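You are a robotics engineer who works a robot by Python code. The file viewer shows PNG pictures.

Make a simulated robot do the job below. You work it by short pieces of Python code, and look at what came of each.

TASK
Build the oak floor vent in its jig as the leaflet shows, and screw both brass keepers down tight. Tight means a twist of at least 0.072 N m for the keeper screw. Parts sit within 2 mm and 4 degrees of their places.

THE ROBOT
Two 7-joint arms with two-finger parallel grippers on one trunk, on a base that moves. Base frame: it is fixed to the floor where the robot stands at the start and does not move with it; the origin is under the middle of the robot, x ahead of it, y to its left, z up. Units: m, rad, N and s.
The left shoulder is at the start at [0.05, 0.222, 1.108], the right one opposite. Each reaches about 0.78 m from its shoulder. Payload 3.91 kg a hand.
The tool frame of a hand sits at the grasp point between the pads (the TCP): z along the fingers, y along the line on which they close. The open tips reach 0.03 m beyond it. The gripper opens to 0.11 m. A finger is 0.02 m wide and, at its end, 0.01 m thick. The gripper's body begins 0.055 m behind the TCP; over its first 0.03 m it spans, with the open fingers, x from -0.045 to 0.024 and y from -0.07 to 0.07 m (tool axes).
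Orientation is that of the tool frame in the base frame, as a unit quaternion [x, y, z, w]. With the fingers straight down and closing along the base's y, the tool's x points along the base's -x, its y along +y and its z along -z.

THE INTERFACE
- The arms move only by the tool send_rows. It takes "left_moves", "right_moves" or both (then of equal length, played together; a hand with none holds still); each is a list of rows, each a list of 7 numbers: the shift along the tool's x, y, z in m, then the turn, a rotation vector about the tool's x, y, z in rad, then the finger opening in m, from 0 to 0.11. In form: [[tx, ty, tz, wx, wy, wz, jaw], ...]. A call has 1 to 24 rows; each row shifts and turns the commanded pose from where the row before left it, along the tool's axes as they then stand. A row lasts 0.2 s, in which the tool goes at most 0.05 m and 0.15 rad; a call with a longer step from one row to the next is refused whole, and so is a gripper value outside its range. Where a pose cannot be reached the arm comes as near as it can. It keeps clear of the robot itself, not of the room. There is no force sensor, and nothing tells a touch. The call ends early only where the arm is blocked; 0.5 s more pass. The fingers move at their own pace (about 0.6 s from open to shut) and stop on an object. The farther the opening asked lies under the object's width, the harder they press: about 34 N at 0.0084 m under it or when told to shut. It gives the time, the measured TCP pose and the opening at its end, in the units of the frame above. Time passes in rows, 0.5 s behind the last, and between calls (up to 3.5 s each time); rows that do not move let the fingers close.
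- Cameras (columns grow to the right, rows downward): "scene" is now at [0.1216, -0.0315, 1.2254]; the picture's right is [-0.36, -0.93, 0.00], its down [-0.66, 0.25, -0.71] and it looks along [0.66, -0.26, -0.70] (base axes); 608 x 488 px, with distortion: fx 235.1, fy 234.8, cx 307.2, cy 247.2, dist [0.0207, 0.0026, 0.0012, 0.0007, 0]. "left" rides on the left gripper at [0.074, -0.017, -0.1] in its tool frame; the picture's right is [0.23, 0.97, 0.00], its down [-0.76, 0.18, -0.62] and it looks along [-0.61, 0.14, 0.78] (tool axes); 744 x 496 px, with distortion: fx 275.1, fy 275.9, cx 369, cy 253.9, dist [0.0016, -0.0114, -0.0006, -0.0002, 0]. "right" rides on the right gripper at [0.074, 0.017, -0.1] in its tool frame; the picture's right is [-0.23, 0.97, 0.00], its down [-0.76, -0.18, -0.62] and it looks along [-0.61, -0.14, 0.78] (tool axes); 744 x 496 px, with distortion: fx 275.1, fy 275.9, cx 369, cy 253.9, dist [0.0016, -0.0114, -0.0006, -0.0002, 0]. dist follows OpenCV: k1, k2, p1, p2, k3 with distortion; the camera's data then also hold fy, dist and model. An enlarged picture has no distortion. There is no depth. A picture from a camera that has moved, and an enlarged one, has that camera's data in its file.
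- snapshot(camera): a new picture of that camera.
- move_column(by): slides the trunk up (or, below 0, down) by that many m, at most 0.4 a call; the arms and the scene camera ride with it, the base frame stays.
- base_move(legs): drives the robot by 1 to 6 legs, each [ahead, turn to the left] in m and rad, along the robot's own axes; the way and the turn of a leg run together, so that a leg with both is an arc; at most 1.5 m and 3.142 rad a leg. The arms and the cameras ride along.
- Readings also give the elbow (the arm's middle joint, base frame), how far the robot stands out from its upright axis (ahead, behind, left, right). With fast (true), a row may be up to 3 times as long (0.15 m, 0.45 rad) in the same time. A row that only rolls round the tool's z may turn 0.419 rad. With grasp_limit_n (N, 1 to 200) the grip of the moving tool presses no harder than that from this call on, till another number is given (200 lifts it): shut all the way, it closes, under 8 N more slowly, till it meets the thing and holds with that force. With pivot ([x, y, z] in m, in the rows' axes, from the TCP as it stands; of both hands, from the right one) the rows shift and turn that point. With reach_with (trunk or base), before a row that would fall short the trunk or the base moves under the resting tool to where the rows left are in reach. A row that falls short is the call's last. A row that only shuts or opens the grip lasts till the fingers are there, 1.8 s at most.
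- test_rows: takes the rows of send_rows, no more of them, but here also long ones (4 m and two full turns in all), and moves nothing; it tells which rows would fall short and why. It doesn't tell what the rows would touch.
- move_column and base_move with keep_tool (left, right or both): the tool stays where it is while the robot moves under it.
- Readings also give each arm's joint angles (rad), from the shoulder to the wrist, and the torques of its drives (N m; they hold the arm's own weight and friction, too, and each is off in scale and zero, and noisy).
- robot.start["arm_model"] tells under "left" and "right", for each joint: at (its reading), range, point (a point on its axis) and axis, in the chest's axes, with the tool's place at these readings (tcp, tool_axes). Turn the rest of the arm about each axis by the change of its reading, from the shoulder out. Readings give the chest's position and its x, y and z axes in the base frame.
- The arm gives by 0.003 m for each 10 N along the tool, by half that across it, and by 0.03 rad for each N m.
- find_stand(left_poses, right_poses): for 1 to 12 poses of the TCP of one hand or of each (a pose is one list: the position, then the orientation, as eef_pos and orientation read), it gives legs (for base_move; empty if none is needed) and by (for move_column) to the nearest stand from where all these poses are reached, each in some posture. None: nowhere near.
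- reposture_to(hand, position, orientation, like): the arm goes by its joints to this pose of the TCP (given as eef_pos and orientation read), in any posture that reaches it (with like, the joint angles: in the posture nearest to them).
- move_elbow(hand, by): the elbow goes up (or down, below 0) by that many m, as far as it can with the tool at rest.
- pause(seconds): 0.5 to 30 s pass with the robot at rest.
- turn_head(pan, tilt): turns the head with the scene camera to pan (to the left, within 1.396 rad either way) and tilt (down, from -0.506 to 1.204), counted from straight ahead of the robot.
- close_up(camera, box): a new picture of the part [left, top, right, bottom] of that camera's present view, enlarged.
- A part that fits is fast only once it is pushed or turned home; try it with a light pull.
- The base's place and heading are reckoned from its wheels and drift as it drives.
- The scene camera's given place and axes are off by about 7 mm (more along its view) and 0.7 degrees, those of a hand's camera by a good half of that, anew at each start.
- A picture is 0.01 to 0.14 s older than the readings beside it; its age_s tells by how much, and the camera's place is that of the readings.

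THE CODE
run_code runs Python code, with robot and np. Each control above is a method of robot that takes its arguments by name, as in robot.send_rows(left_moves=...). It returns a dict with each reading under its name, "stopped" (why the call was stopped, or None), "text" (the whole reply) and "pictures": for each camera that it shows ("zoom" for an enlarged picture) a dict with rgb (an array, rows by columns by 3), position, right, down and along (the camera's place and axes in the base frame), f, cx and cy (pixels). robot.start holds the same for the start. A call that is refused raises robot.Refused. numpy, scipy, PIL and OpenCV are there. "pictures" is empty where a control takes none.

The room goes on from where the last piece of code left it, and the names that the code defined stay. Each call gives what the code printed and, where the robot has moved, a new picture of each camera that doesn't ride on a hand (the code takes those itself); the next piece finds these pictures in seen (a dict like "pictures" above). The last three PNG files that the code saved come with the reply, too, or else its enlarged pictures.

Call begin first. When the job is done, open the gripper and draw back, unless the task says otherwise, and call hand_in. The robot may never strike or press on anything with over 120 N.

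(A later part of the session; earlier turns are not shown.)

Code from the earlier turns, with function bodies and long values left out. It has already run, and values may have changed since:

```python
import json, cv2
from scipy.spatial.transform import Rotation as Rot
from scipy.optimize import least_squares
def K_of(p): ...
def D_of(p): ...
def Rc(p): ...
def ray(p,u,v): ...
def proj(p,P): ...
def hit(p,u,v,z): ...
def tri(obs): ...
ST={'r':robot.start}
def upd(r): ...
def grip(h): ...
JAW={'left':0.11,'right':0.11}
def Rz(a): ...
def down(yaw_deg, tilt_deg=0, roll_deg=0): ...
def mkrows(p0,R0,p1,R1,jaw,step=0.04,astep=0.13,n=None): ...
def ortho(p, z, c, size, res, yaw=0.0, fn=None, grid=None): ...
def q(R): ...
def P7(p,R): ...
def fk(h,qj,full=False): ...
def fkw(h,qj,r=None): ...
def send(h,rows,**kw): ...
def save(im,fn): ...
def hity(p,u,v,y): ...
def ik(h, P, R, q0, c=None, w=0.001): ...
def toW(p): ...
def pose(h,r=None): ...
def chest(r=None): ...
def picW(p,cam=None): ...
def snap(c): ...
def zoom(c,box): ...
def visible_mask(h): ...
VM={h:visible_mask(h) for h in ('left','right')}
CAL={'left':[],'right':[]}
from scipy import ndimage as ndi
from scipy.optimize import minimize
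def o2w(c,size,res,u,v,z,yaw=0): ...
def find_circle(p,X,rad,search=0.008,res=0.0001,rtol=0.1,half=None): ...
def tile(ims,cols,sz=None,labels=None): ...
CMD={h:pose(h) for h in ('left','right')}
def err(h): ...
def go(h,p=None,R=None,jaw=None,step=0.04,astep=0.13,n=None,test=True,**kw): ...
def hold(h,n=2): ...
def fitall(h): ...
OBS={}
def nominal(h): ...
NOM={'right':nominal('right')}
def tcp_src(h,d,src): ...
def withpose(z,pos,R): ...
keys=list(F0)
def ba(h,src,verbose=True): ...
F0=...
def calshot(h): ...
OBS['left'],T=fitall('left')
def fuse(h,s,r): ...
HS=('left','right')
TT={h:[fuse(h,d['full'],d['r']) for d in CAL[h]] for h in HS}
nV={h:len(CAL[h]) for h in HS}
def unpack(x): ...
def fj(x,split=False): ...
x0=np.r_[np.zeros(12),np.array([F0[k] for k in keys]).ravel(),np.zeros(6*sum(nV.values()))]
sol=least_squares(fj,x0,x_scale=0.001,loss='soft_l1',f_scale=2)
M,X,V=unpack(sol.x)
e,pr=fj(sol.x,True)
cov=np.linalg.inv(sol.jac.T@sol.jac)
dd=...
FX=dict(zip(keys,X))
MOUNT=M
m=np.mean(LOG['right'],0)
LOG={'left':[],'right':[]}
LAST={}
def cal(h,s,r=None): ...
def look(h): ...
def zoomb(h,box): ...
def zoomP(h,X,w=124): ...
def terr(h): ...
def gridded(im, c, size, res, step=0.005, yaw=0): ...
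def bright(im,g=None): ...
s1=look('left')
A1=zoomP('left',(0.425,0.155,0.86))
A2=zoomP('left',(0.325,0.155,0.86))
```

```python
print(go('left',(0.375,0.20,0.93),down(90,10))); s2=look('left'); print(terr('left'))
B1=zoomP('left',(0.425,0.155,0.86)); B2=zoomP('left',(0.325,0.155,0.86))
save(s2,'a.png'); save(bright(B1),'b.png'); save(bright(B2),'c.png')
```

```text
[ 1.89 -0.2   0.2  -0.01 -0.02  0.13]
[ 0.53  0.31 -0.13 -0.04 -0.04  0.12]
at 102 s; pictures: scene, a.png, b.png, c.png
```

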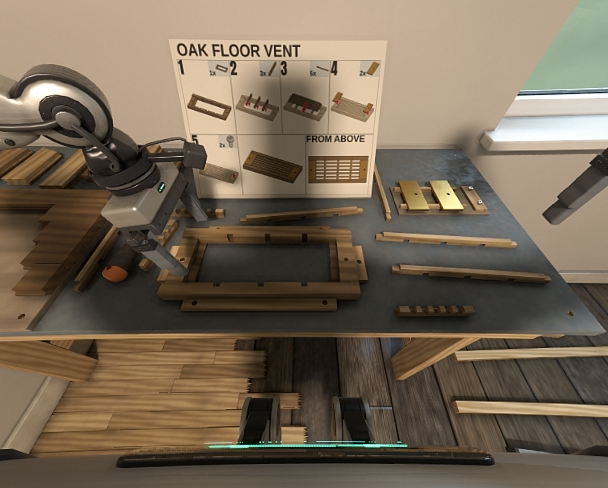

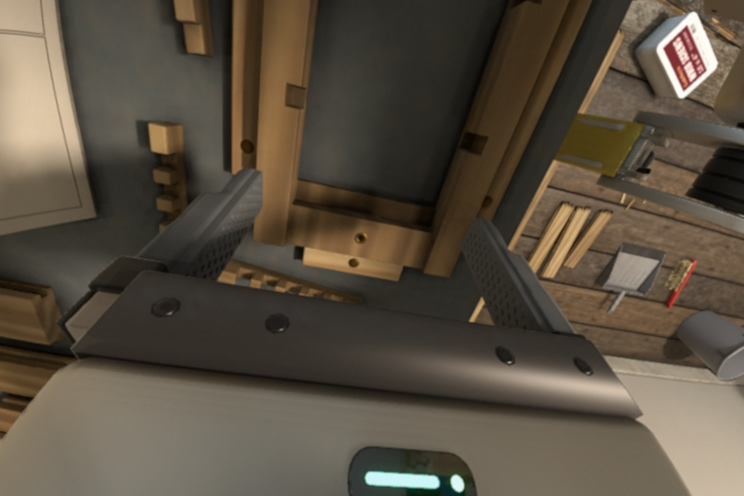

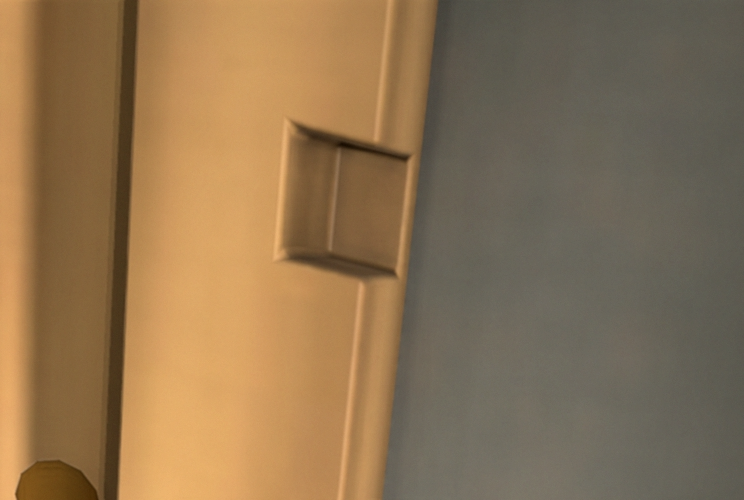

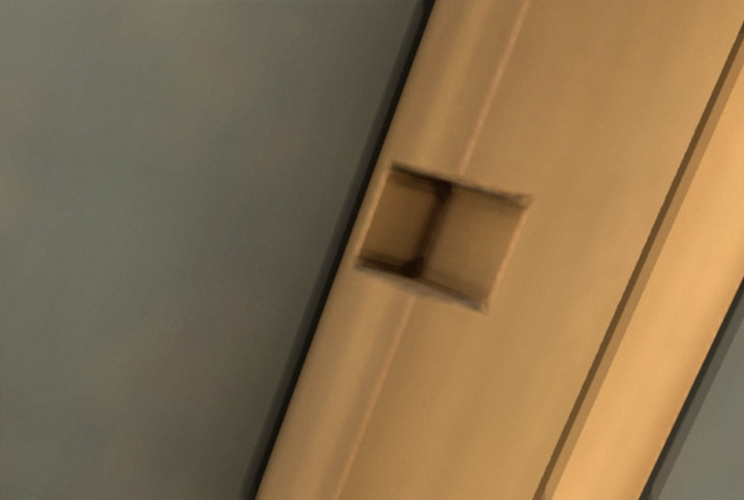

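```python
for pr in [((274,291),(287,121)),((362,328),(277,260)),((311,174),(410,156)),((392,211),(398,275)),((300,231),(339,145)),((362,257),(330,254)),((391,272),(361,283))]:
    print(tri([(A1,*pr[0]),(B1,*pr[1])]))
for pr in [((372,39),(531,198)),((479,110),(487,308)),((291,174),(394,163)),((388,231),(357,265))]:
    print(tri([(A2,*pr[0]),(B2,*pr[1])]))
print(go('left',(0.47,0.285,0.93),down(0,10))); s3=look('left'); print(terr('left'))
save(s3,'a.png')
C1=zoomP('left',(0.42,0.295,0.85),240); save(bright(C1),'b.png')
C2=zoomP('left',(0.50,0.245,0.85),200); save(bright(C2),'c.png')
```

```text
(array([0.4333, 0.1465, 0.8625]), [array([-1.,  0.]), array([0.5, 1.5])])
(array([0.4333, 0.1578, 0.8624]), [array([0.4, 0. ]), array([-0.1, -0.5])])
(array([0.4253, 0.1465, 0.8431]), [array([-0.5,  0. ]), array([0.2, 0.6])])
(array([0.4249, 0.1574, 0.8445]), [array([-0.3, -0. ]), array([0.1, 0.4])])
(array([0.4314, 0.1475, 0.8471]), [array([-3.3,  0.1]), array([1.4, 4.7])])
(array([0.4321, 0.1568, 0.8444]), [array([2.1, 0. ]), array([-0.8, -2.9])])
(array([0.4255, 0.158 , 0.862 ]), [array([0.1, 0. ]), array([-0. , -0.1])])
(array([0.3124, 0.1465, 0.8637]), [array([-0.7, -0. ]), array([0. , 0.6])])
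(array([0.3125, 0.1573, 0.8643]), [array([-1.3,  0. ]), array([0.1, 1.1])])
(array([0.3208, 0.1465, 0.8464]), [array([-0.3, -0. ]), array([0. , 0.3])])
(array([0.3204, 0.1574, 0.8457]), [array([-1.6, -0. ]), array([0.1, 1.4])])
[ 1.54  1.34  1.2  -0.28  0.17 -0.22]
[ 1.55  0.59  0.79 -0.23  0.11 -0.29]
at 105 s; pictures: scene, a.png, b.png, c.png
```

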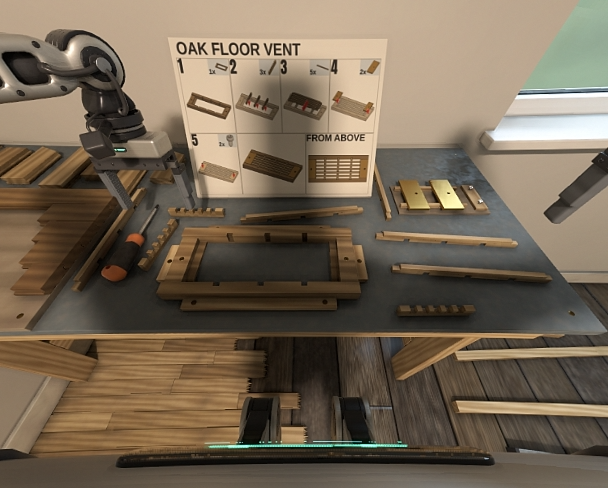

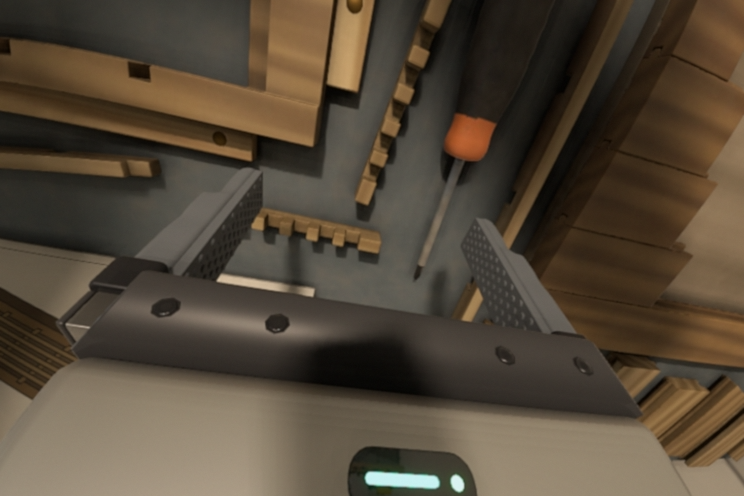

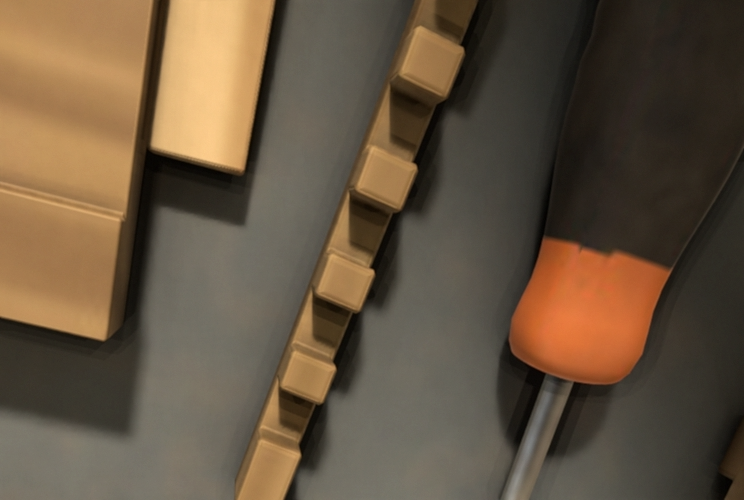

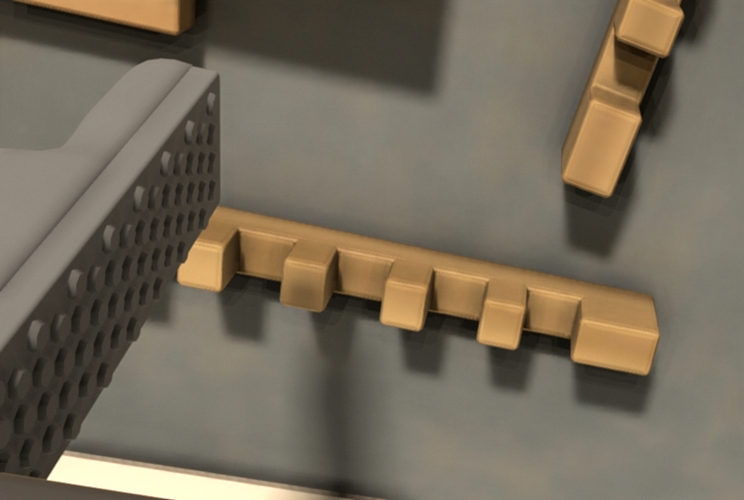

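```python
print(go('left',(0.46,0.30,0.94),down(80,10))); s4=look('left'); print(terr('left'))
D1=zoomP('left',(0.42,0.295,0.85),280); D2=zoomP('left',(0.50,0.245,0.85),280)
def og(p,z,c,size,res,yaw=0,step=0.01): return gridded(bright(ortho(p,z,c,size,res,yaw)),c,size,res,step,yaw)
save(s4,'a.png')
save(np.hstack([og(C1,0.856,(0.42,0.295),(0.06,0.14),0.00015),og(D1,0.856,(0.42,0.295),(0.06,0.14),0.00015)]),'b.png')
save(np.vstack([og(C2,0.856,(0.505,0.245),(0.15,0.05),0.00015),og(D2,0.856,(0.505,0.245),(0.15,0.05),0.00015)]),'c.png')
```

```text
[ 0.12  0.6  -0.    0.06 -0.01 -0.15]
[-0.5  -0.19 -0.4   0.05  0.13 -0.19]
at 107 s; pictures: scene, a.png, b.png, c.png
```

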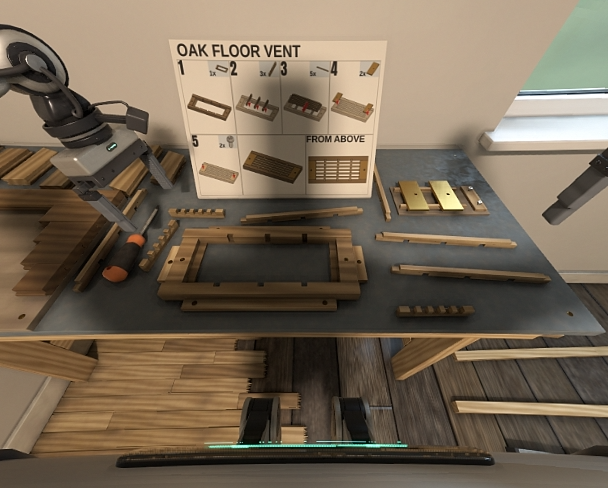

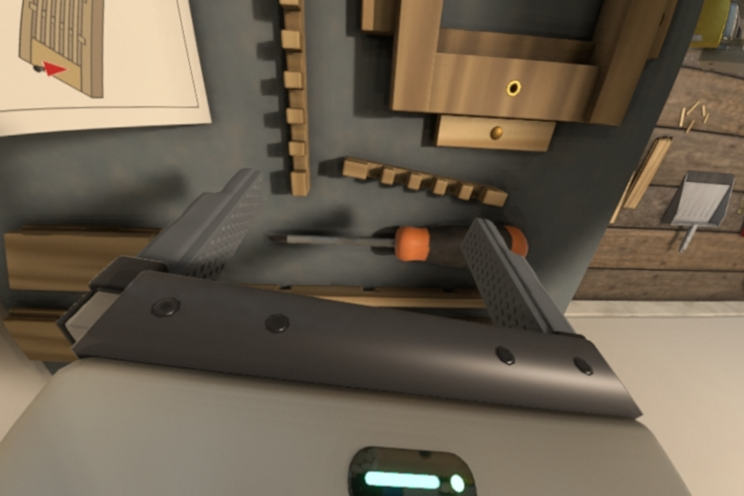

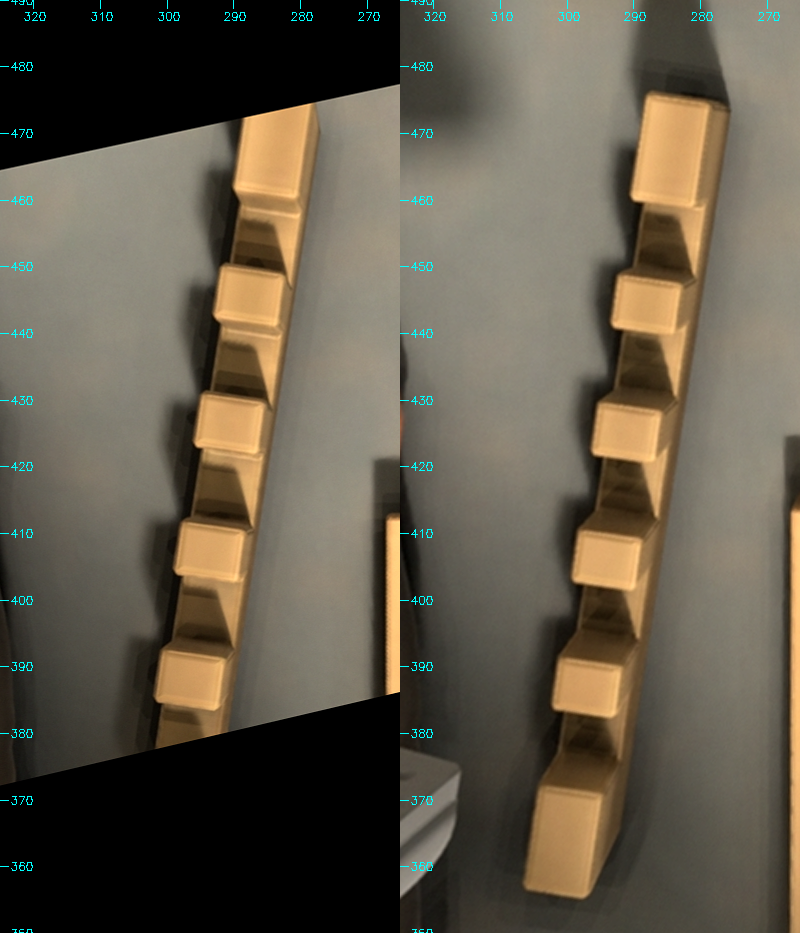

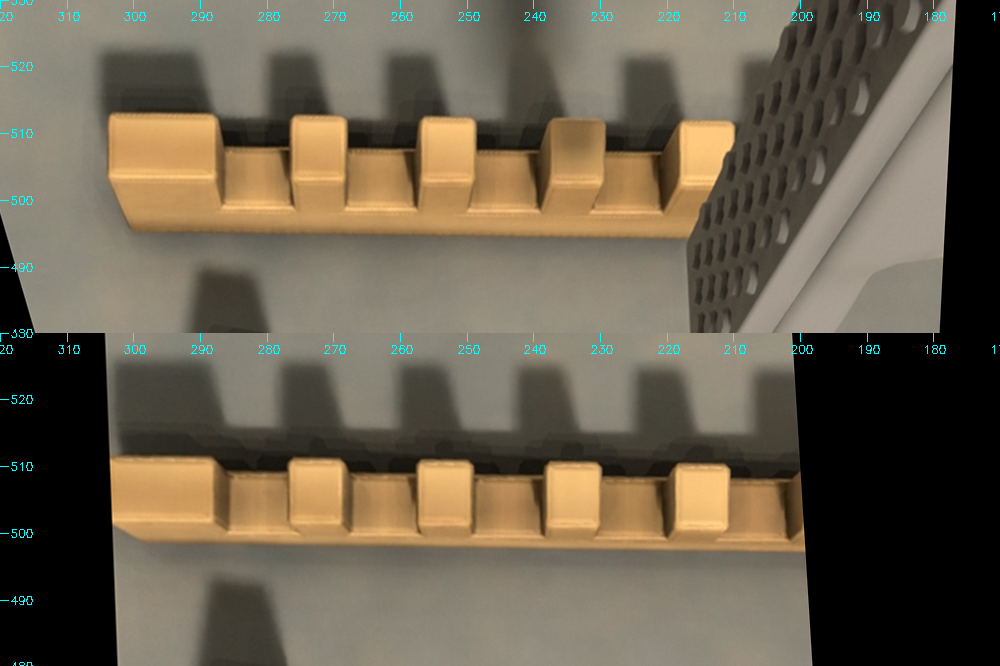

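```python
def toolpic(h,z):
    d=withpose(z,MOUNT[h][0],MOUNT[h][1]); return d
def plane_img(p,O,U,Vv,size,res):
    W=int(size[0]/res); H=int(size[1]/res)
    uu,vv=np.meshgrid(np.arange(W),np.arange(H))
    P=(np.array(O)+((uu-W/2)*res)[...,None]*np.array(U)+((vv-H/2)*res)[...,None]*np.array(Vv)).reshape(-1,3)
    m=proj(p,P).reshape(H,W,2).astype(np.float32)
    return cv2.remap(p['rgb'],m[...,0],m[...,1],cv2.INTER_CUBIC)
def fingerimg(h,sgn):
    s=look(h); P,R=s['tcp']; y=sgn*grip(h)/2
    z=toolpic(h,zoomP(h,P+R@np.array([0,y,0.015]),130))
    im=bright(plane_img(z,(0,y,0.015),(1,0,0),(0,0,1),(0.04,0.05),0.0001))
    for x in (-0.01,0.01): cv2.line(im,(int(200+x*1e4),0),(int(200+x*1e4),500),(255,0,0),1)
    cv2.line(im,(0,400),(400,400),(255,0,0),1)
    return im
ims=[fingerimg('left',1),fingerimg('left',-1),fingerimg('right',1),fingerimg('right',-1)]
save(np.hstack(ims),'a.png')
print(go('left',(0.416,0.2925,0.93),down(-8.5),jaw=0.02)); hold('left',3); s=look('left'); print(terr('left'),grip('left')); save(s,'b.png')
S=snap('scene'); u,v=proj(S,CMD['left'][0])[0]; save(zoom('scene',[u-50,v-50,u+50,v+40]),'c.png')
```

```text
[ 1.13  0.56  0.9  -0.12  0.11 -0.19]
[ 0.89  0.54  0.54 -0.14  0.01  0.06] 0.0203
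at 111 s; pictures: scene, a.png, b.png, c.png
```

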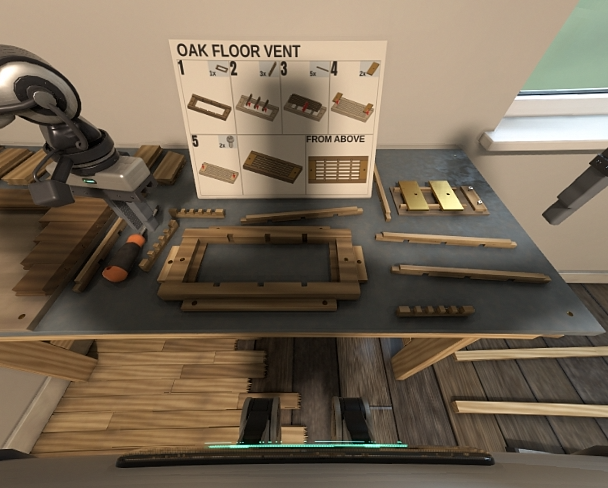

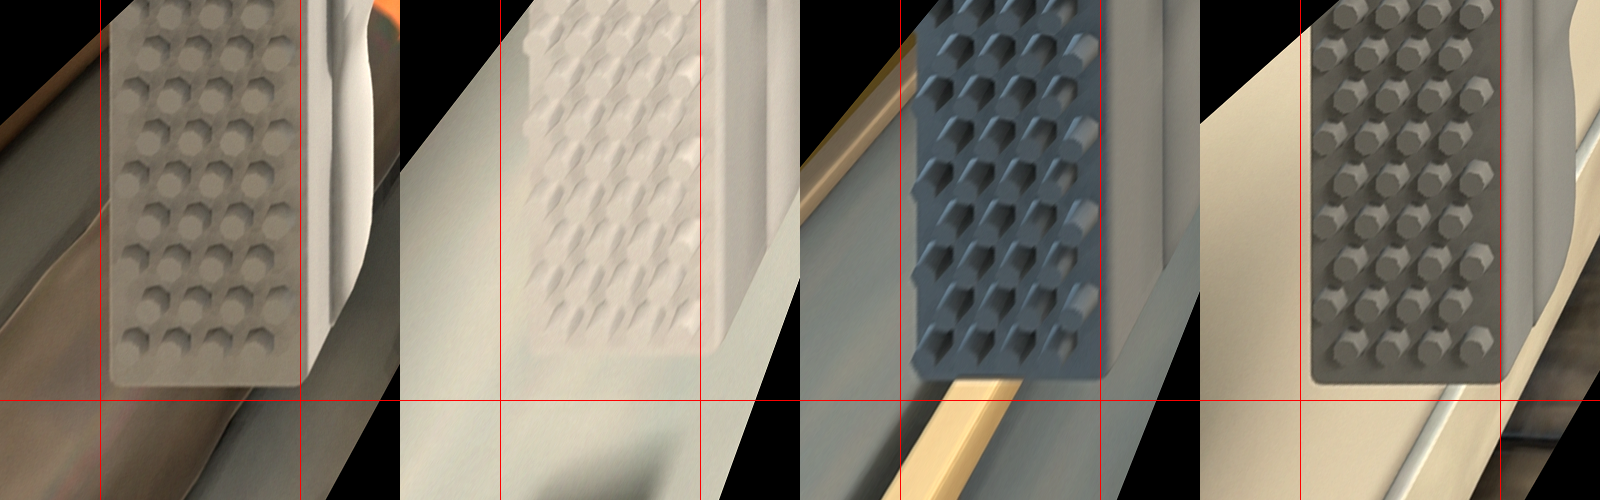

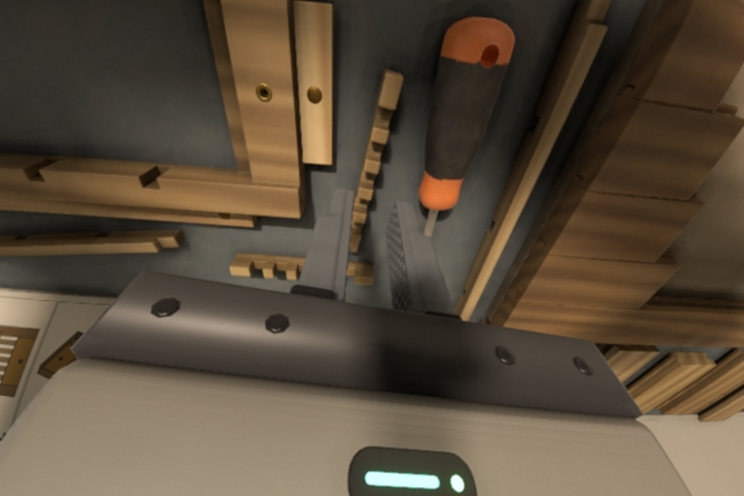

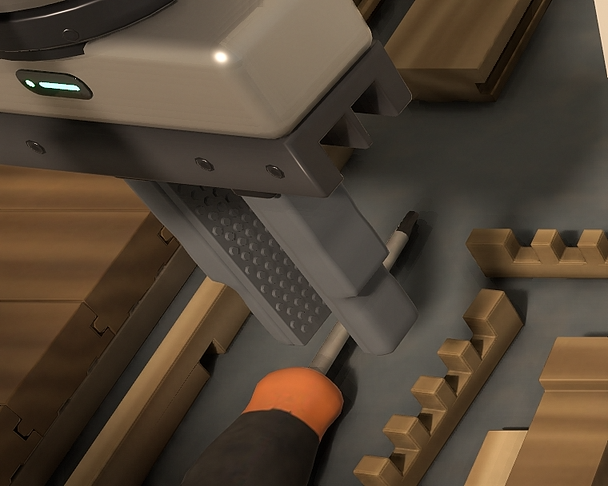

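```python
ZB=0.840
class Model:
    def __init__(s,edges,boxes,ds=0.0012,trim=0.0008):
        s.edges=np.array(edges,float); s.boxes=np.array(boxes,float).reshape(-1,6); P=[];T=[]
        for a_,b_ in s.edges:
            L=np.linalg.norm(b_-a_)
            if L<2.2*trim: continue
            t=(b_-a_)/L
            for u in np.linspace(trim,L-trim,max(2,int(L/ds))): P.append(a_+u*t); T.append(t)
        s.P=np.array(P); s.T=np.array(T)
def prism(prof,th):
    E=[]; n=len(prof)
    for i in range(n):
        (u0,w0),(u1,w1)=prof[i],prof[(i+1)%n]
        for v in (-th/2,th/2): E.append([(u0,v,w0),(u1,v,w1)])
        E.append([(u0,-th/2,w0),(u0,th/2,w0)])
    return E
def bar_model(L=0.1194,th=0.010,H=0.018,pitch=0.019,nw=0.0106,nd=0.009):
    prof=[(L/2,0),(-L/2,0),(-L/2,H)]; B=[(-L/2,L/2,-th/2,th/2,0,H-nd)]; last=-L/2
    for k in range(-2,3):
        c=k*pitch; prof+=[(c-nw/2,H),(c-nw/2,H-nd),(c+nw/2,H-nd),(c+nw/2,H)]; B.append((last,c-nw/2,-th/2,th/2,0,H)); last=c+nw/2
    prof.append((L/2,H)); B.append((last,L/2,-th/2,th/2,0,H))
    return Model(prism(prof,th),B)
def occluded(c,P,boxes,R=np.eye(3),t=np.zeros(3),shrink=0.00025):
    c=(c-t)@R; P=(P-t)@R; d=P-c; d[np.abs(d)<1e-12]=1e-12; occ=np.zeros(len(P),bool)
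    for b_ in boxes:
        lo=b_[0::2]+shrink; hi=b_[1::2]-shrink
        t0=(lo-c)/d; t1=(hi-c)/d
        tn=np.minimum(t0,t1).max(1); tf=np.maximum(t0,t1).min(1)
        occ|=(tn<tf)&(tn<1)&(tf>0)
    return occ
def gripboxes(w):
    w=w/2-0.0003
    return np.array([(-0.0115,0.0115,w,w+0.012,-0.055,0.031),(-0.0115,0.0115,-w-0.012,-w,-0.055,0.031),(-0.0125,0.0125,w,w+0.018,-0.055,0.008),(-0.0125,0.0125,-w-0.018,-w,-0.055,0.008),(-0.045,0.026,-0.08,0.08,-0.1,-0.047)])
def prep(p,sig):
    key=('g',sig)
    if key not in p:
        g=cv2.GaussianBlur(np.log(p['rgb'].astype(np.float32)+6),(0,0),sig)
        p[key]=(cv2.Sobel(g,cv2.CV_32F,1,0,ksize=3)/8*sig,cv2.Sobel(g,cv2.CV_32F,0,1,ksize=3)/8*sig)
    return p[key]
def vis_idx(p,m,R,t,occ=(),mask=None):
    P=m.P@R.T+t; c=p['position']; uv=proj(p,P); H,W=p['rgb'].shape[:2]
    ok=((P-c)@p['along']>0.02)&(uv[:,0]>6)&(uv[:,0]<W-6)&(uv[:,1]>6)&(uv[:,1]<H-6)
    ok&=~occluded(c,P,m.boxes,R,t)
    for bx,Ro,to in occ: ok&=~occluded(c,P,bx,Ro,to,shrink=0)
    if 'tcp' in p and 'jaw' in p: ok&=~occluded(c,P,gripboxes(p['jaw']),p['tcp'][1],p['tcp'][0],shrink=0)
    if mask is not None: ok&=mask(m.P)
    return np.where(ok)[0]
def score(p,m,idx,R,t,sig):
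    if len(idx)==0: return 0.
    P=m.P[idx]@R.T+t; uv=proj(p,P); d=proj(p,P+1e-4*m.T[idx]@R.T)-uv; d/=np.linalg.norm(d,axis=1)[:,None]+1e-12
    gx,gy=prep(p,sig); e=0
    for ch in range(3):
        e=e+(ndi.map_coordinates(gx[...,ch],uv.T[::-1],order=1)*(-d[:,1])+ndi.map_coordinates(gy[...,ch],uv.T[::-1],order=1)*d[:,0])**2
    e=np.sqrt(e); return (e/(e+0.08)).sum()
def fit(pics,m,R,t,dof='xyw',occ=(),sigs=(5,2.5,1.3),mask=None,step=0.6):
    # dof: x y z shifts in the work frame, u v w turns about the work axes through t
    ax='xyzuvw'; sel=[ax.index(c) for c in dof]; sc=np.array([1e-3]*3+[0.01]*3)
    t=np.array(t,float)
    for sig in sigs:
        I=[vis_idx(p,m,R,t,occ,mask) for p in pics]; N=max(1,sum(len(i) for i in I))
        def mk(x):
            y=np.zeros(6); y[sel]=x; y*=sc; return Rot.from_rotvec(y[3:]).as_matrix()@R,t+y[:3]
        f=lambda x:-sum(score(p,m,i,*mk(x),sig) for p,i in zip(pics,I))/N
        n=len(sel); o=minimize(f,np.zeros(n),method='Nelder-Mead',options=dict(initial_simplex=np.vstack([np.zeros(n),np.eye(n)*step*sig/2.5]),xatol=0.01,fatol=1e-5,maxfev=600))
        R,t=mk(o.x)
    return R,t,(round(-o.fun,3),N)
def draw(p,items,occ=(),im=None):
    im=bright(p).copy() if im is None else im
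    for m,R,t,col in items:
        i=vis_idx(p,m,R,t,occ); uv=proj(p,m.P[i]@R.T+t)
        for u,v in uv: cv2.circle(im,(int(round(u*16)),int(round(v*16))),14,col,-1,cv2.LINE_AA,4)
    return im
def yawof(R): return np.degrees(np.arctan2(R[1,0],R[0,0]))
def Rzd(a): return Rz(np.radians(a))
_cal=cal
def look(h):
    s=_cal(h,snap(h)); s['jaw']=grip(h); LAST[h]=s; return s
def zoomb(h,box):
    z=zoom(h,box); s=LAST[h]; d=withpose(z,s['position'],Rc(s)); d['tcp']=s['tcp']; d['jaw']=s['jaw']; return d
for p in (C1,C2,D1,D2,A1,A2,B1,B2): p['jaw']=0.11
s=look('left'); E1=zoomP('left',(0.40,0.295,0.85),200)
BAR=bar_model()
R1,t1,sc=fit([C1,D1,E1],BAR,Rzd(-8.5),(0.4155,0.292,ZB),'xyzw'); print(t1,yawof(R1),sc)
R2,t2,sc=fit([C2,D2],BAR,Rzd(89.3),(0.506,0.243,ZB),'xyzw'); print(t2,yawof(R2),sc)
for par,vals in dict(L=(0.119,0.1194,0.1198,0.1202),pitch=(0.0188,0.019,0.0192),nd=(0.008,0.009,0.010),H=(0.017,0.018,0.019),nw=(0.0102,0.0106,0.011),th=(0.0094,0.0097,0.010,0.0104)).items():
    print(par,[(v,fit([C1,D1,E1],bar_model(**{par:v}),R1,t1,'xyzw',sigs=(1.3,))[2][0],fit([C2,D2],bar_model(**{par:v}),R2,t2,'xyzw',sigs=(1.3,))[2][0]) for v in vals])
save(draw(E1,[(BAR,R1,t1,(255,0,0))]),'a.png'); save(draw(C2,[(BAR,R2,t2,(255,0,0))]),'b.png')
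```

```text
[0.4169 0.2914 0.8423] -8.793570446571783 (np.float64(0.693), 1373)
[0.5051 0.2438 0.842 ] 89.04495040989927 (np.float64(0.664), 922)
L [(0.119, np.float64(0.696), np.float64(0.667)), (0.1194, np.float64(0.693), np.float64(0.664)), (0.1198, np.float64(0.689), np.float64(0.662)), (0.1202, np.float64(0.685), np.float64(0.66))]
pitch [(0.0188, np.float64(0.69), np.float64(0.665)), (0.019, np.float64(0.693), np.float64(0.664)), (0.0192, np.float64(0.676), np.float64(0.648))]
nd [(0.008, np.float64(0.687), np.float64(0.639)), (0.009, np.float64(0.693), np.float64(0.664)), (0.01, np.float64(0.69), np.float64(0.666))]
H [(0.017, np.float64(0.692), np.float64(0.669)), (0.018, np.float64(0.693), np.float64(0.664)), (0.019, np.float64(0.692), np.float64(0.654))]
nw [(0.0102, np.float64(0.682), np.float64(0.649)), (0.0106, np.float64(0.693), np.float64(0.664)), (0.011, np.float64(0.698), np.float64(0.668))]
th [(0.0094, np.float64(0.699), np.float64(0.664)), (0.0097, np.float64(0.704), np.float64(0.67)), (0.01, np.float64(0.693), np.float64(0.664)), (0.0104, np.float64(0.656), np.float64(0.631))]
at 111 s; pictures: a.png, b.png
```

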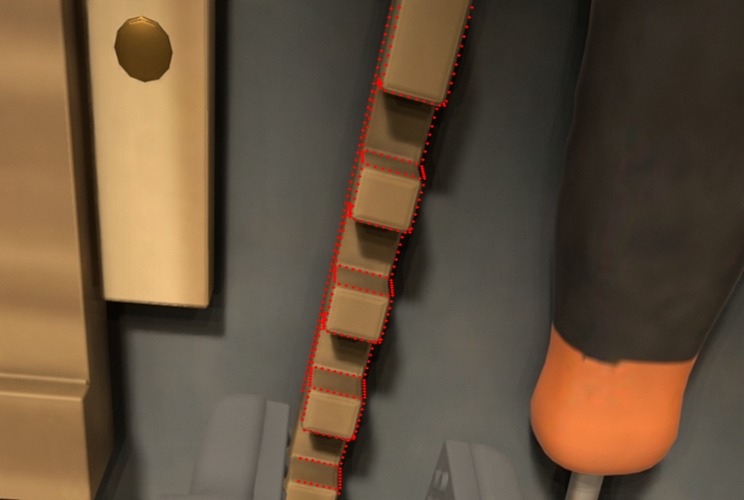

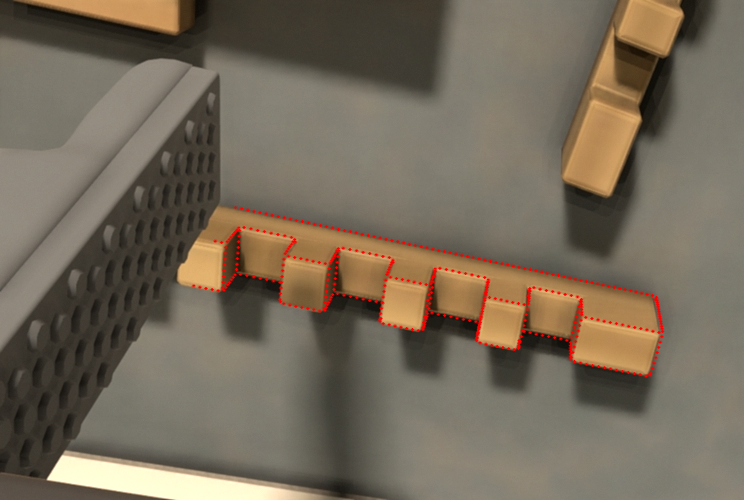

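```python
ZB=0.842
BAR=bar_model(L=0.119,th=0.0098,nw=0.0108)
def frame_model(W=0.148,L=0.338,wi=0.104,top=0.864,endz=0.858,ye=0.139,yl=0.127,lz=0.846,pw=0.0108,pl=0.1204,pz=0.846,pp=0.075):
    E=[];B=[]
    for sx in (-1,1):
        xo=sx*W/2; xi=sx*wi/2; xp=sx*pl/2
        E+=[[(xo,-L/2,top),(xo,L/2,top)],[(xi,-yl,ZB),(xi,yl,ZB)]]
        last=-L/2
        for c in (-pp,0,pp):
            a_,b_=c-pw/2,c+pw/2
            E+=[[(xi,last,top),(xi,a_,top)],[(xp,a_,top),(xp,b_,top)],[(xi,a_,pz),(xi,b_,pz)],[(xp,a_,pz),(xp,b_,pz)]]
            for y in (a_,b_): E+=[[(xi,y,top),(xp,y,top)],[(xi,y,top),(xi,y,pz)],[(xp,y,top),(xp,y,pz)],[(xi,y,pz),(xp,y,pz)]]
            B.append((min(xi,xo),max(xi,xo),last,a_,ZB,top)); last=b_
        E.append([(xi,last,top),(xi,L/2,top)]); B.append((min(xi,xo),max(xi,xo),last,L/2,ZB,top))
        B+=[(min(xp,xo),max(xp,xo),-L/2,L/2,ZB,top),(min(xi,xo),max(xi,xo),-L/2,L/2,ZB,pz)]
        for sy in (-1,1): E+=[[(xi,sy*L/2,top),(xo,sy*L/2,top)],[(xi,sy*L/2,endz),(xi,sy*ye,endz)]]
    for sy in (-1,1):
        for y,z in ((L/2,endz),(ye,endz),(ye,lz),(yl,lz)): E.append([(-wi/2,sy*y,z),(wi/2,sy*y,z)])
        B+=[(-wi/2,wi/2,min(sy*ye,sy*L/2),max(sy*ye,sy*L/2),ZB,endz),(-wi/2,wi/2,min(sy*ye,sy*yl),max(sy*ye,sy*yl),ZB,lz)]
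    return Model(E,B)
JC=np.array([0.37243,0.07724,0.]); JR=Rzd(-0.055)
E2=zoomP('left',(0.39,0.20,0.858),280)
FR=frame_model()
save(draw(E2,[(FR,JR,JC,(255,0,0))]),'a.png')
save(og(E2,0.858,(0.385,0.21),(0.12,0.15),0.00015),'b.png')
save(draw(B1,[(FR,JR,JC,(255,0,0))]),'c.png')
```

```text
at 111 s; pictures: a.png, b.png, c.png
```

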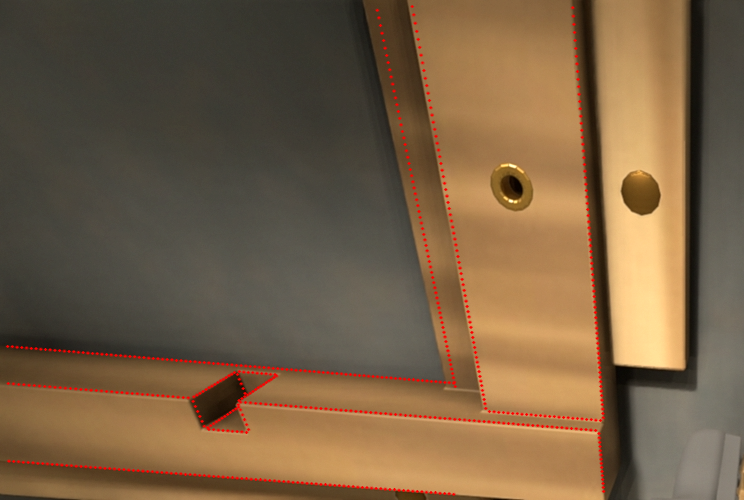

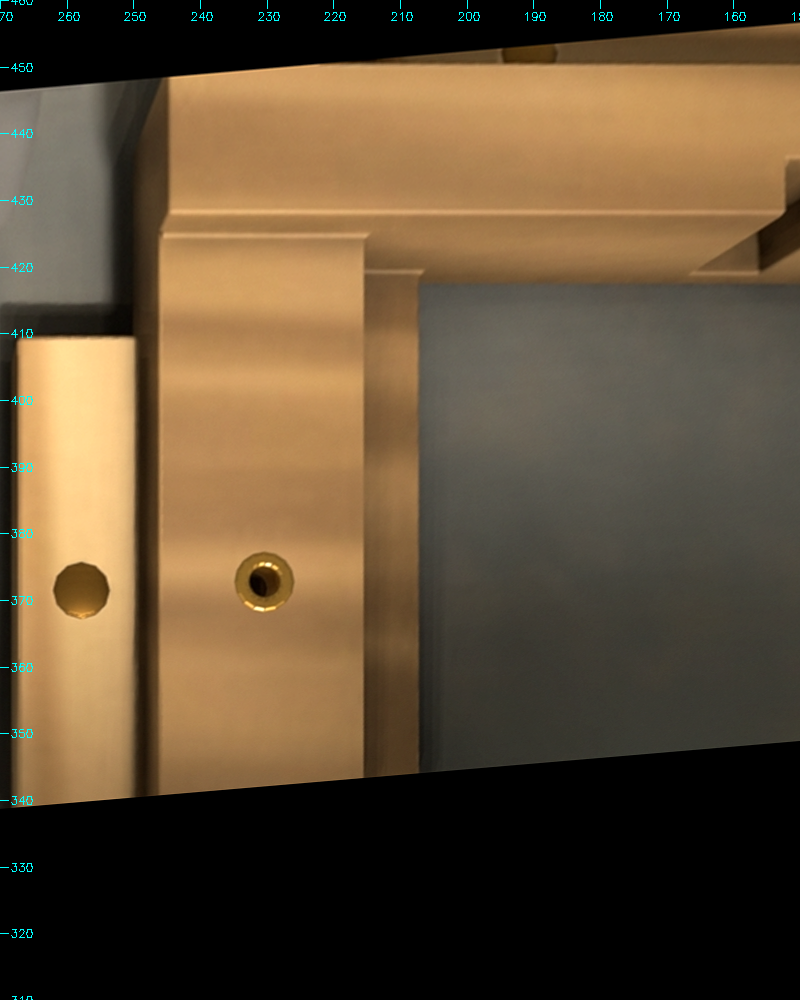

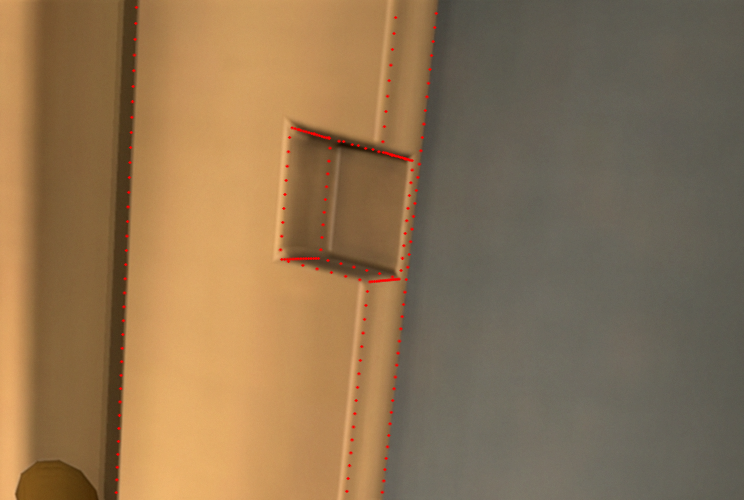

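```python
FR=frame_model(yl=0.125,ye=0.138,pl=0.1204,wi=0.1046)
print(go('left',(t1[0],t1[1],0.90),down(yawof(R1))))
print(go('left',(t1[0],t1[1],0.876),step=0.012)); s=look('left'); print(terr('left'))
z=zoomP('left',(0.40,0.293,0.855),240); save(draw(z,[(BAR,R1,t1,(255,0,0))]),'a.png')
def close(h,w=0.0,**kw):
    JAW[h]=w; r=send(h,[[0,0,0,0,0,0,w]],**kw); send(h,[[0,0,0,0,0,0,w]]); return grip(h)
print(close('left'))
s=look('left'); print(terr('left'))
z=zoomP('left',(0.39,0.295,0.855),240)
Rb,tb,sc=fit([z],BAR,R1,t1,'xyw'); print(tb,yawof(Rb),sc)
save(draw(z,[(BAR,Rb,tb,(255,0,0))]),'b.png')
```

```text
[ 1.94  0.39 -0.1  -0.12  0.11 -0.14]
[ 0.46 -0.9   0.8  -0.24  0.1  -0.14]
[ 0.4  -0.28  0.71 -0.19  0.07 -0.15]
0.0001
[ 0.44 -0.36  0.73 -0.18  0.07 -0.15]
[0.4193 0.2912 0.8423] -9.786077708577157 (np.float64(0.299), 238)
at 113 s; pictures: scene, a.png, b.png
```

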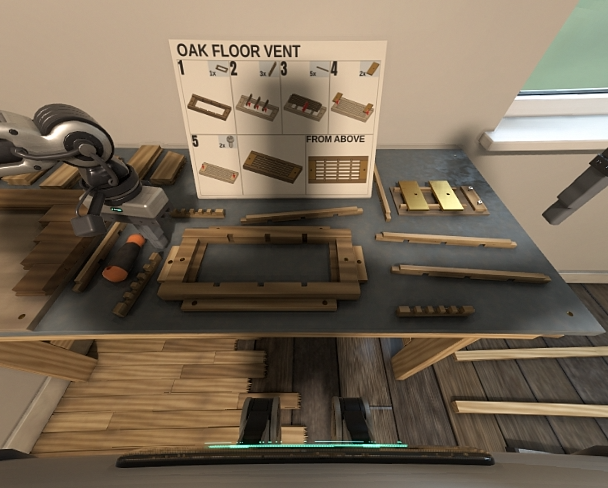

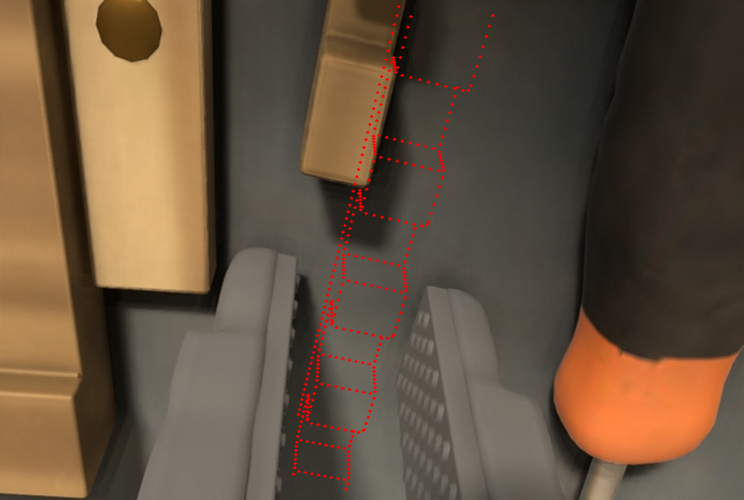

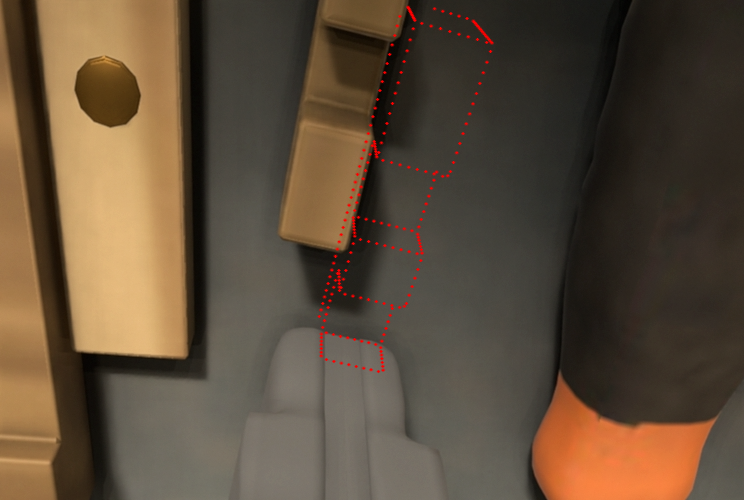

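```python
print(go('left',(0.4169,0.2914,0.93),step=0.02))
print(go('left',(0.36,0.295,0.94),down(-8,5),jaw=0.02)); hold('left'); s=look('left'); print(terr('left')); save(s,'a.png')
S2=snap('scene'); save(ortho(S2,0.85,(0.42,0.0),(1.1,0.5),0.001),'b.png')
```

```text
[-2.07  0.95 -0.7  -0.24  0.1  -0.14]
[ 0.71  0.08  1.3   0.05 -0.06 -0.24]
[ 0.96  0.77  0.19  0.01  0.07 -0.2 ]
at 116 s; pictures: scene, a.png, b.png
```

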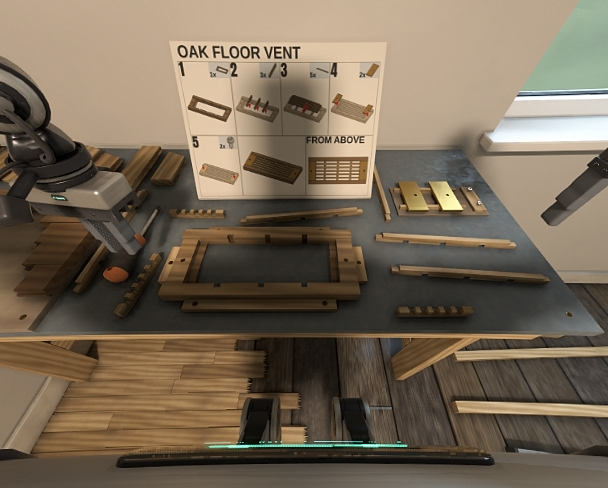

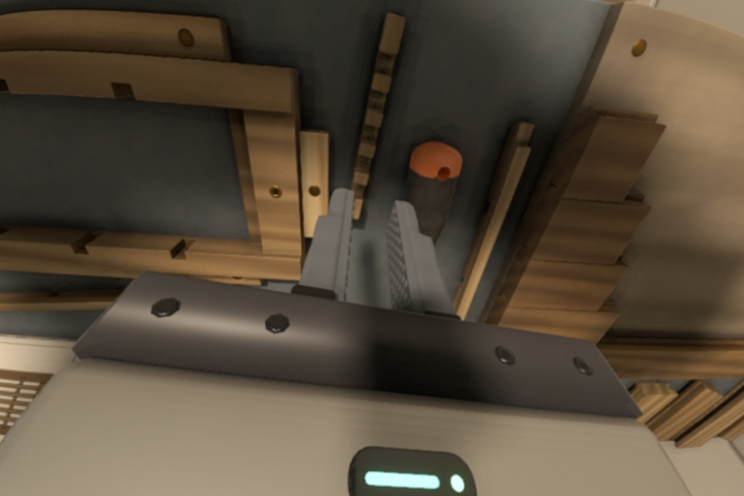

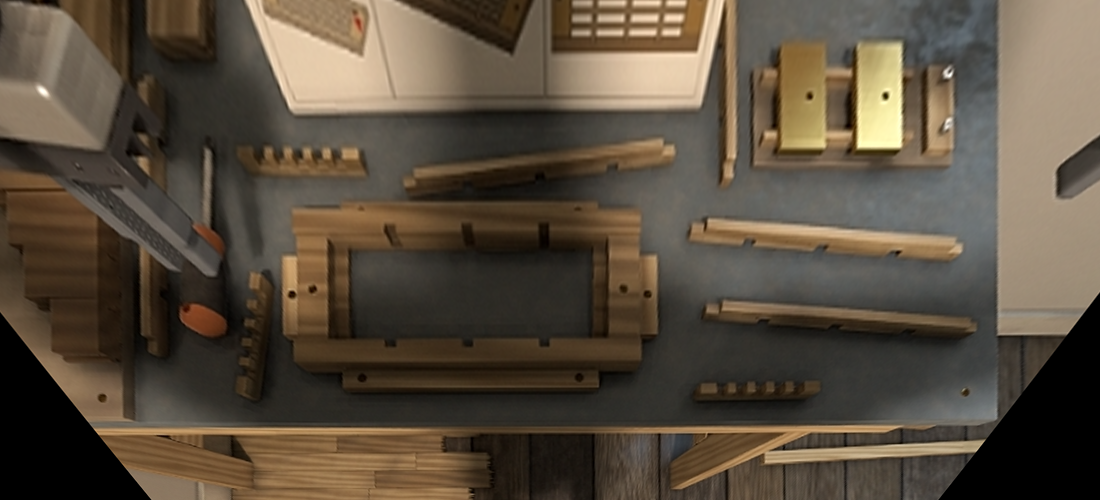

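```python
def coarse(pics,m,R,t,rng=0.006,yr=2,occ=(),mask=None,st=0.001):
    best=None; I=[vis_idx(p,m,R,np.array(t),occ,mask)[::3] for p in pics]
    for dy in np.linspace(-yr,yr,5) if yr else [0]:
        Rr=Rzd(dy)@R
        for dx in np.arange(-rng,rng+1e-9,st):
            for dyy in np.arange(-rng,rng+1e-9,st):
                tt=np.array(t)+[dx,dyy,0]; sc=sum(score(p,m,i,Rr,tt,3) for p,i in zip(pics,I))
                if best is None or sc>best[0]: best=(sc,Rr,tt)
    return best[1],best[2]
z=zoomP('left',(0.32,0.295,0.855),330)
R1,t1=coarse([z],BAR,Rzd(-8.5),(0.329,0.295,ZB),rng=0.008)
R1,t1,sc=fit([z],BAR,R1,t1,'xyw'); print(t1,yawof(R1),sc)
save(draw(z,[(BAR,R1,t1,(255,0,0))]),'a.png')
if sc[0]>0.5:
    print(go('left',(t1[0],t1[1],0.90),down(yawof(R1)),step=0.02))
    print(go('left',(t1[0],t1[1],0.876),step=0.012)); s=look('left'); print(terr('left'))
    z=zoomP('left',t1+[-0.02,0,0.013],260); print(fit([z],BAR,R1,t1,'xyw')[1:]); save(draw(z,[(BAR,R1,t1,(255,0,0))]),'b.png')
```

```text
[0.3291 0.2941 0.842 ] -8.103783337848292 (np.float64(0.786), 516)
[ 0.96  0.06  0.5   0.12 -0.11 -0.11]
[-0.91  0.   -1.    0.11  0.01 -0.11]
[-1.1   0.15 -1.07  0.1  -0.06 -0.03]
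(array([0.3287, 0.2941, 0.842 ]), (np.float64(0.663), 353))
at 117 s; pictures: scene, a.png, b.png
```

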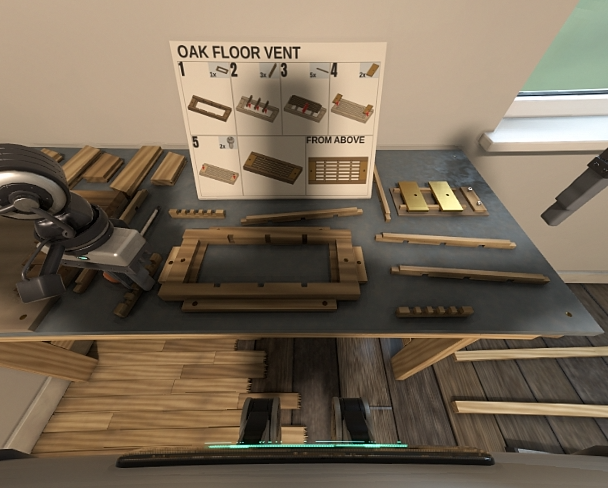

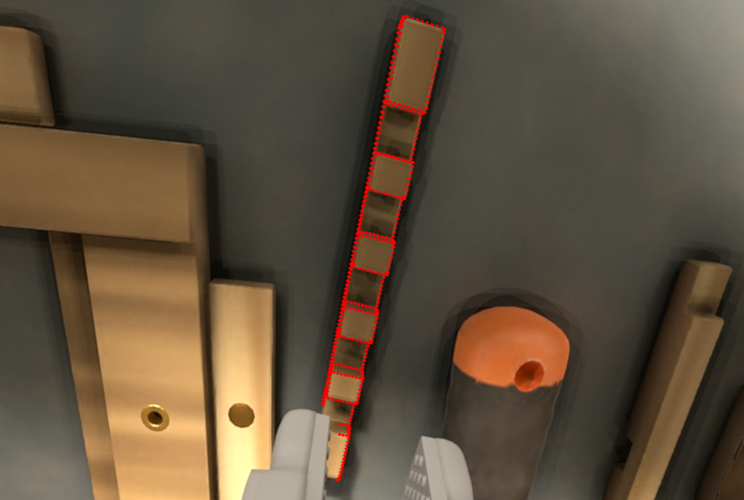

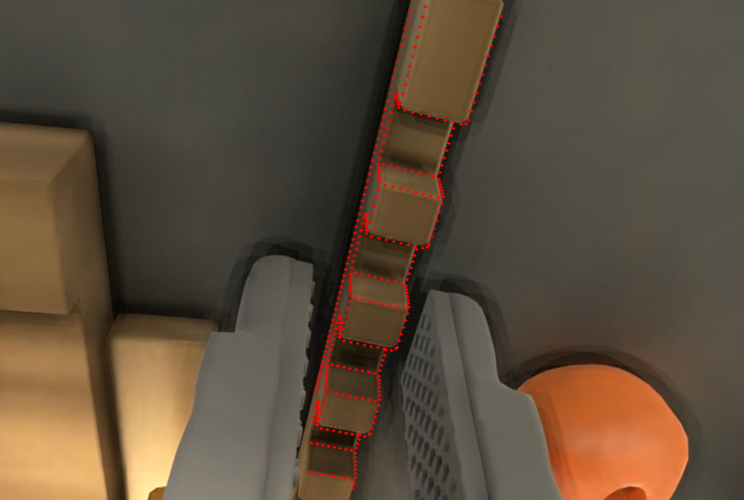

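```python
print(close('left'))
s=look('left'); z=zoomP('left',t1+[-0.025,0,0.013],280)
Rb,tb,sc=fit([z],BAR,R1,t1,'xyw'); print(tb,yawof(Rb),sc)
def rel(s,R,t):
    P,Rt=s['tcp']; return Rt.T@R, Rt.T@(t-P)
def inworld(s,G):
    P,Rt=s['tcp']; return Rt@G[0], P+Rt@G[1]
G=rel(s,Rb,tb); print(G)
def tcp_for(G,R,t):
    Rt=R@G[0].T; return np.array(t)-Rt@G[1],Rt
assert grip('left')>0.005
p=CMD['left'][0].copy(); p[2]=0.925; print(go('left',p,step=0.02))
tgt=JC+JR@np.array([0,0.075,0])
print(go('left',*tcp_for(G,JR,tgt+[0,0,0.89])))
print(go('left',*tcp_for(G,JR,tgt+[0,0,0.868]),step=0.012)); hold('left')
s=look('left'); print(terr('left'),grip('left'))
Rb,tb=inworld(s,G)
za=zoomP('left',tgt+[-0.05,0,0.872],150); zb=zoomP('left',tgt+[-0.02,0.06,0.86],300)
save(draw(s,[(BAR,Rb,tb,(255,0,0))]),'a.png')
save(draw(za,[(BAR,Rb,tb,(255,0,0)),(FR,JR,JC,(0,255,0))],occ=[(BAR.boxes,Rb+0,tb+[0,0,0])][:0]),'b.png')
save(draw(zb,[(BAR,Rb,tb,(255,0,0)),(FR,JR,JC,(0,255,0))]),'c.png')
```

```text
0.0095
[0.3293 0.2938 0.842 ] -7.9888124835846 (np.float64(0.652), 276)
(array([[-1.    ,  0.0024, -0.0009],
       [ 0.0024,  1.    ,  0.002 ],
       [ 0.0009,  0.002 , -1.    ]]), array([-0.0014, -0.0003,  0.0329]))
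[-0.03  0.9  -0.2   0.11  0.01 -0.11]
[-0.69  0.89 -0.72 -0.32 -0.1   0.02]
[ 0.26  0.87 -0.22 -0.32 -0.1   0.  ]
[ 0.29  0.81 -0.47 -0.27 -0.15  0.02] 0.0095
at 122 s; pictures: scene, a.png, b.png, c.png
```

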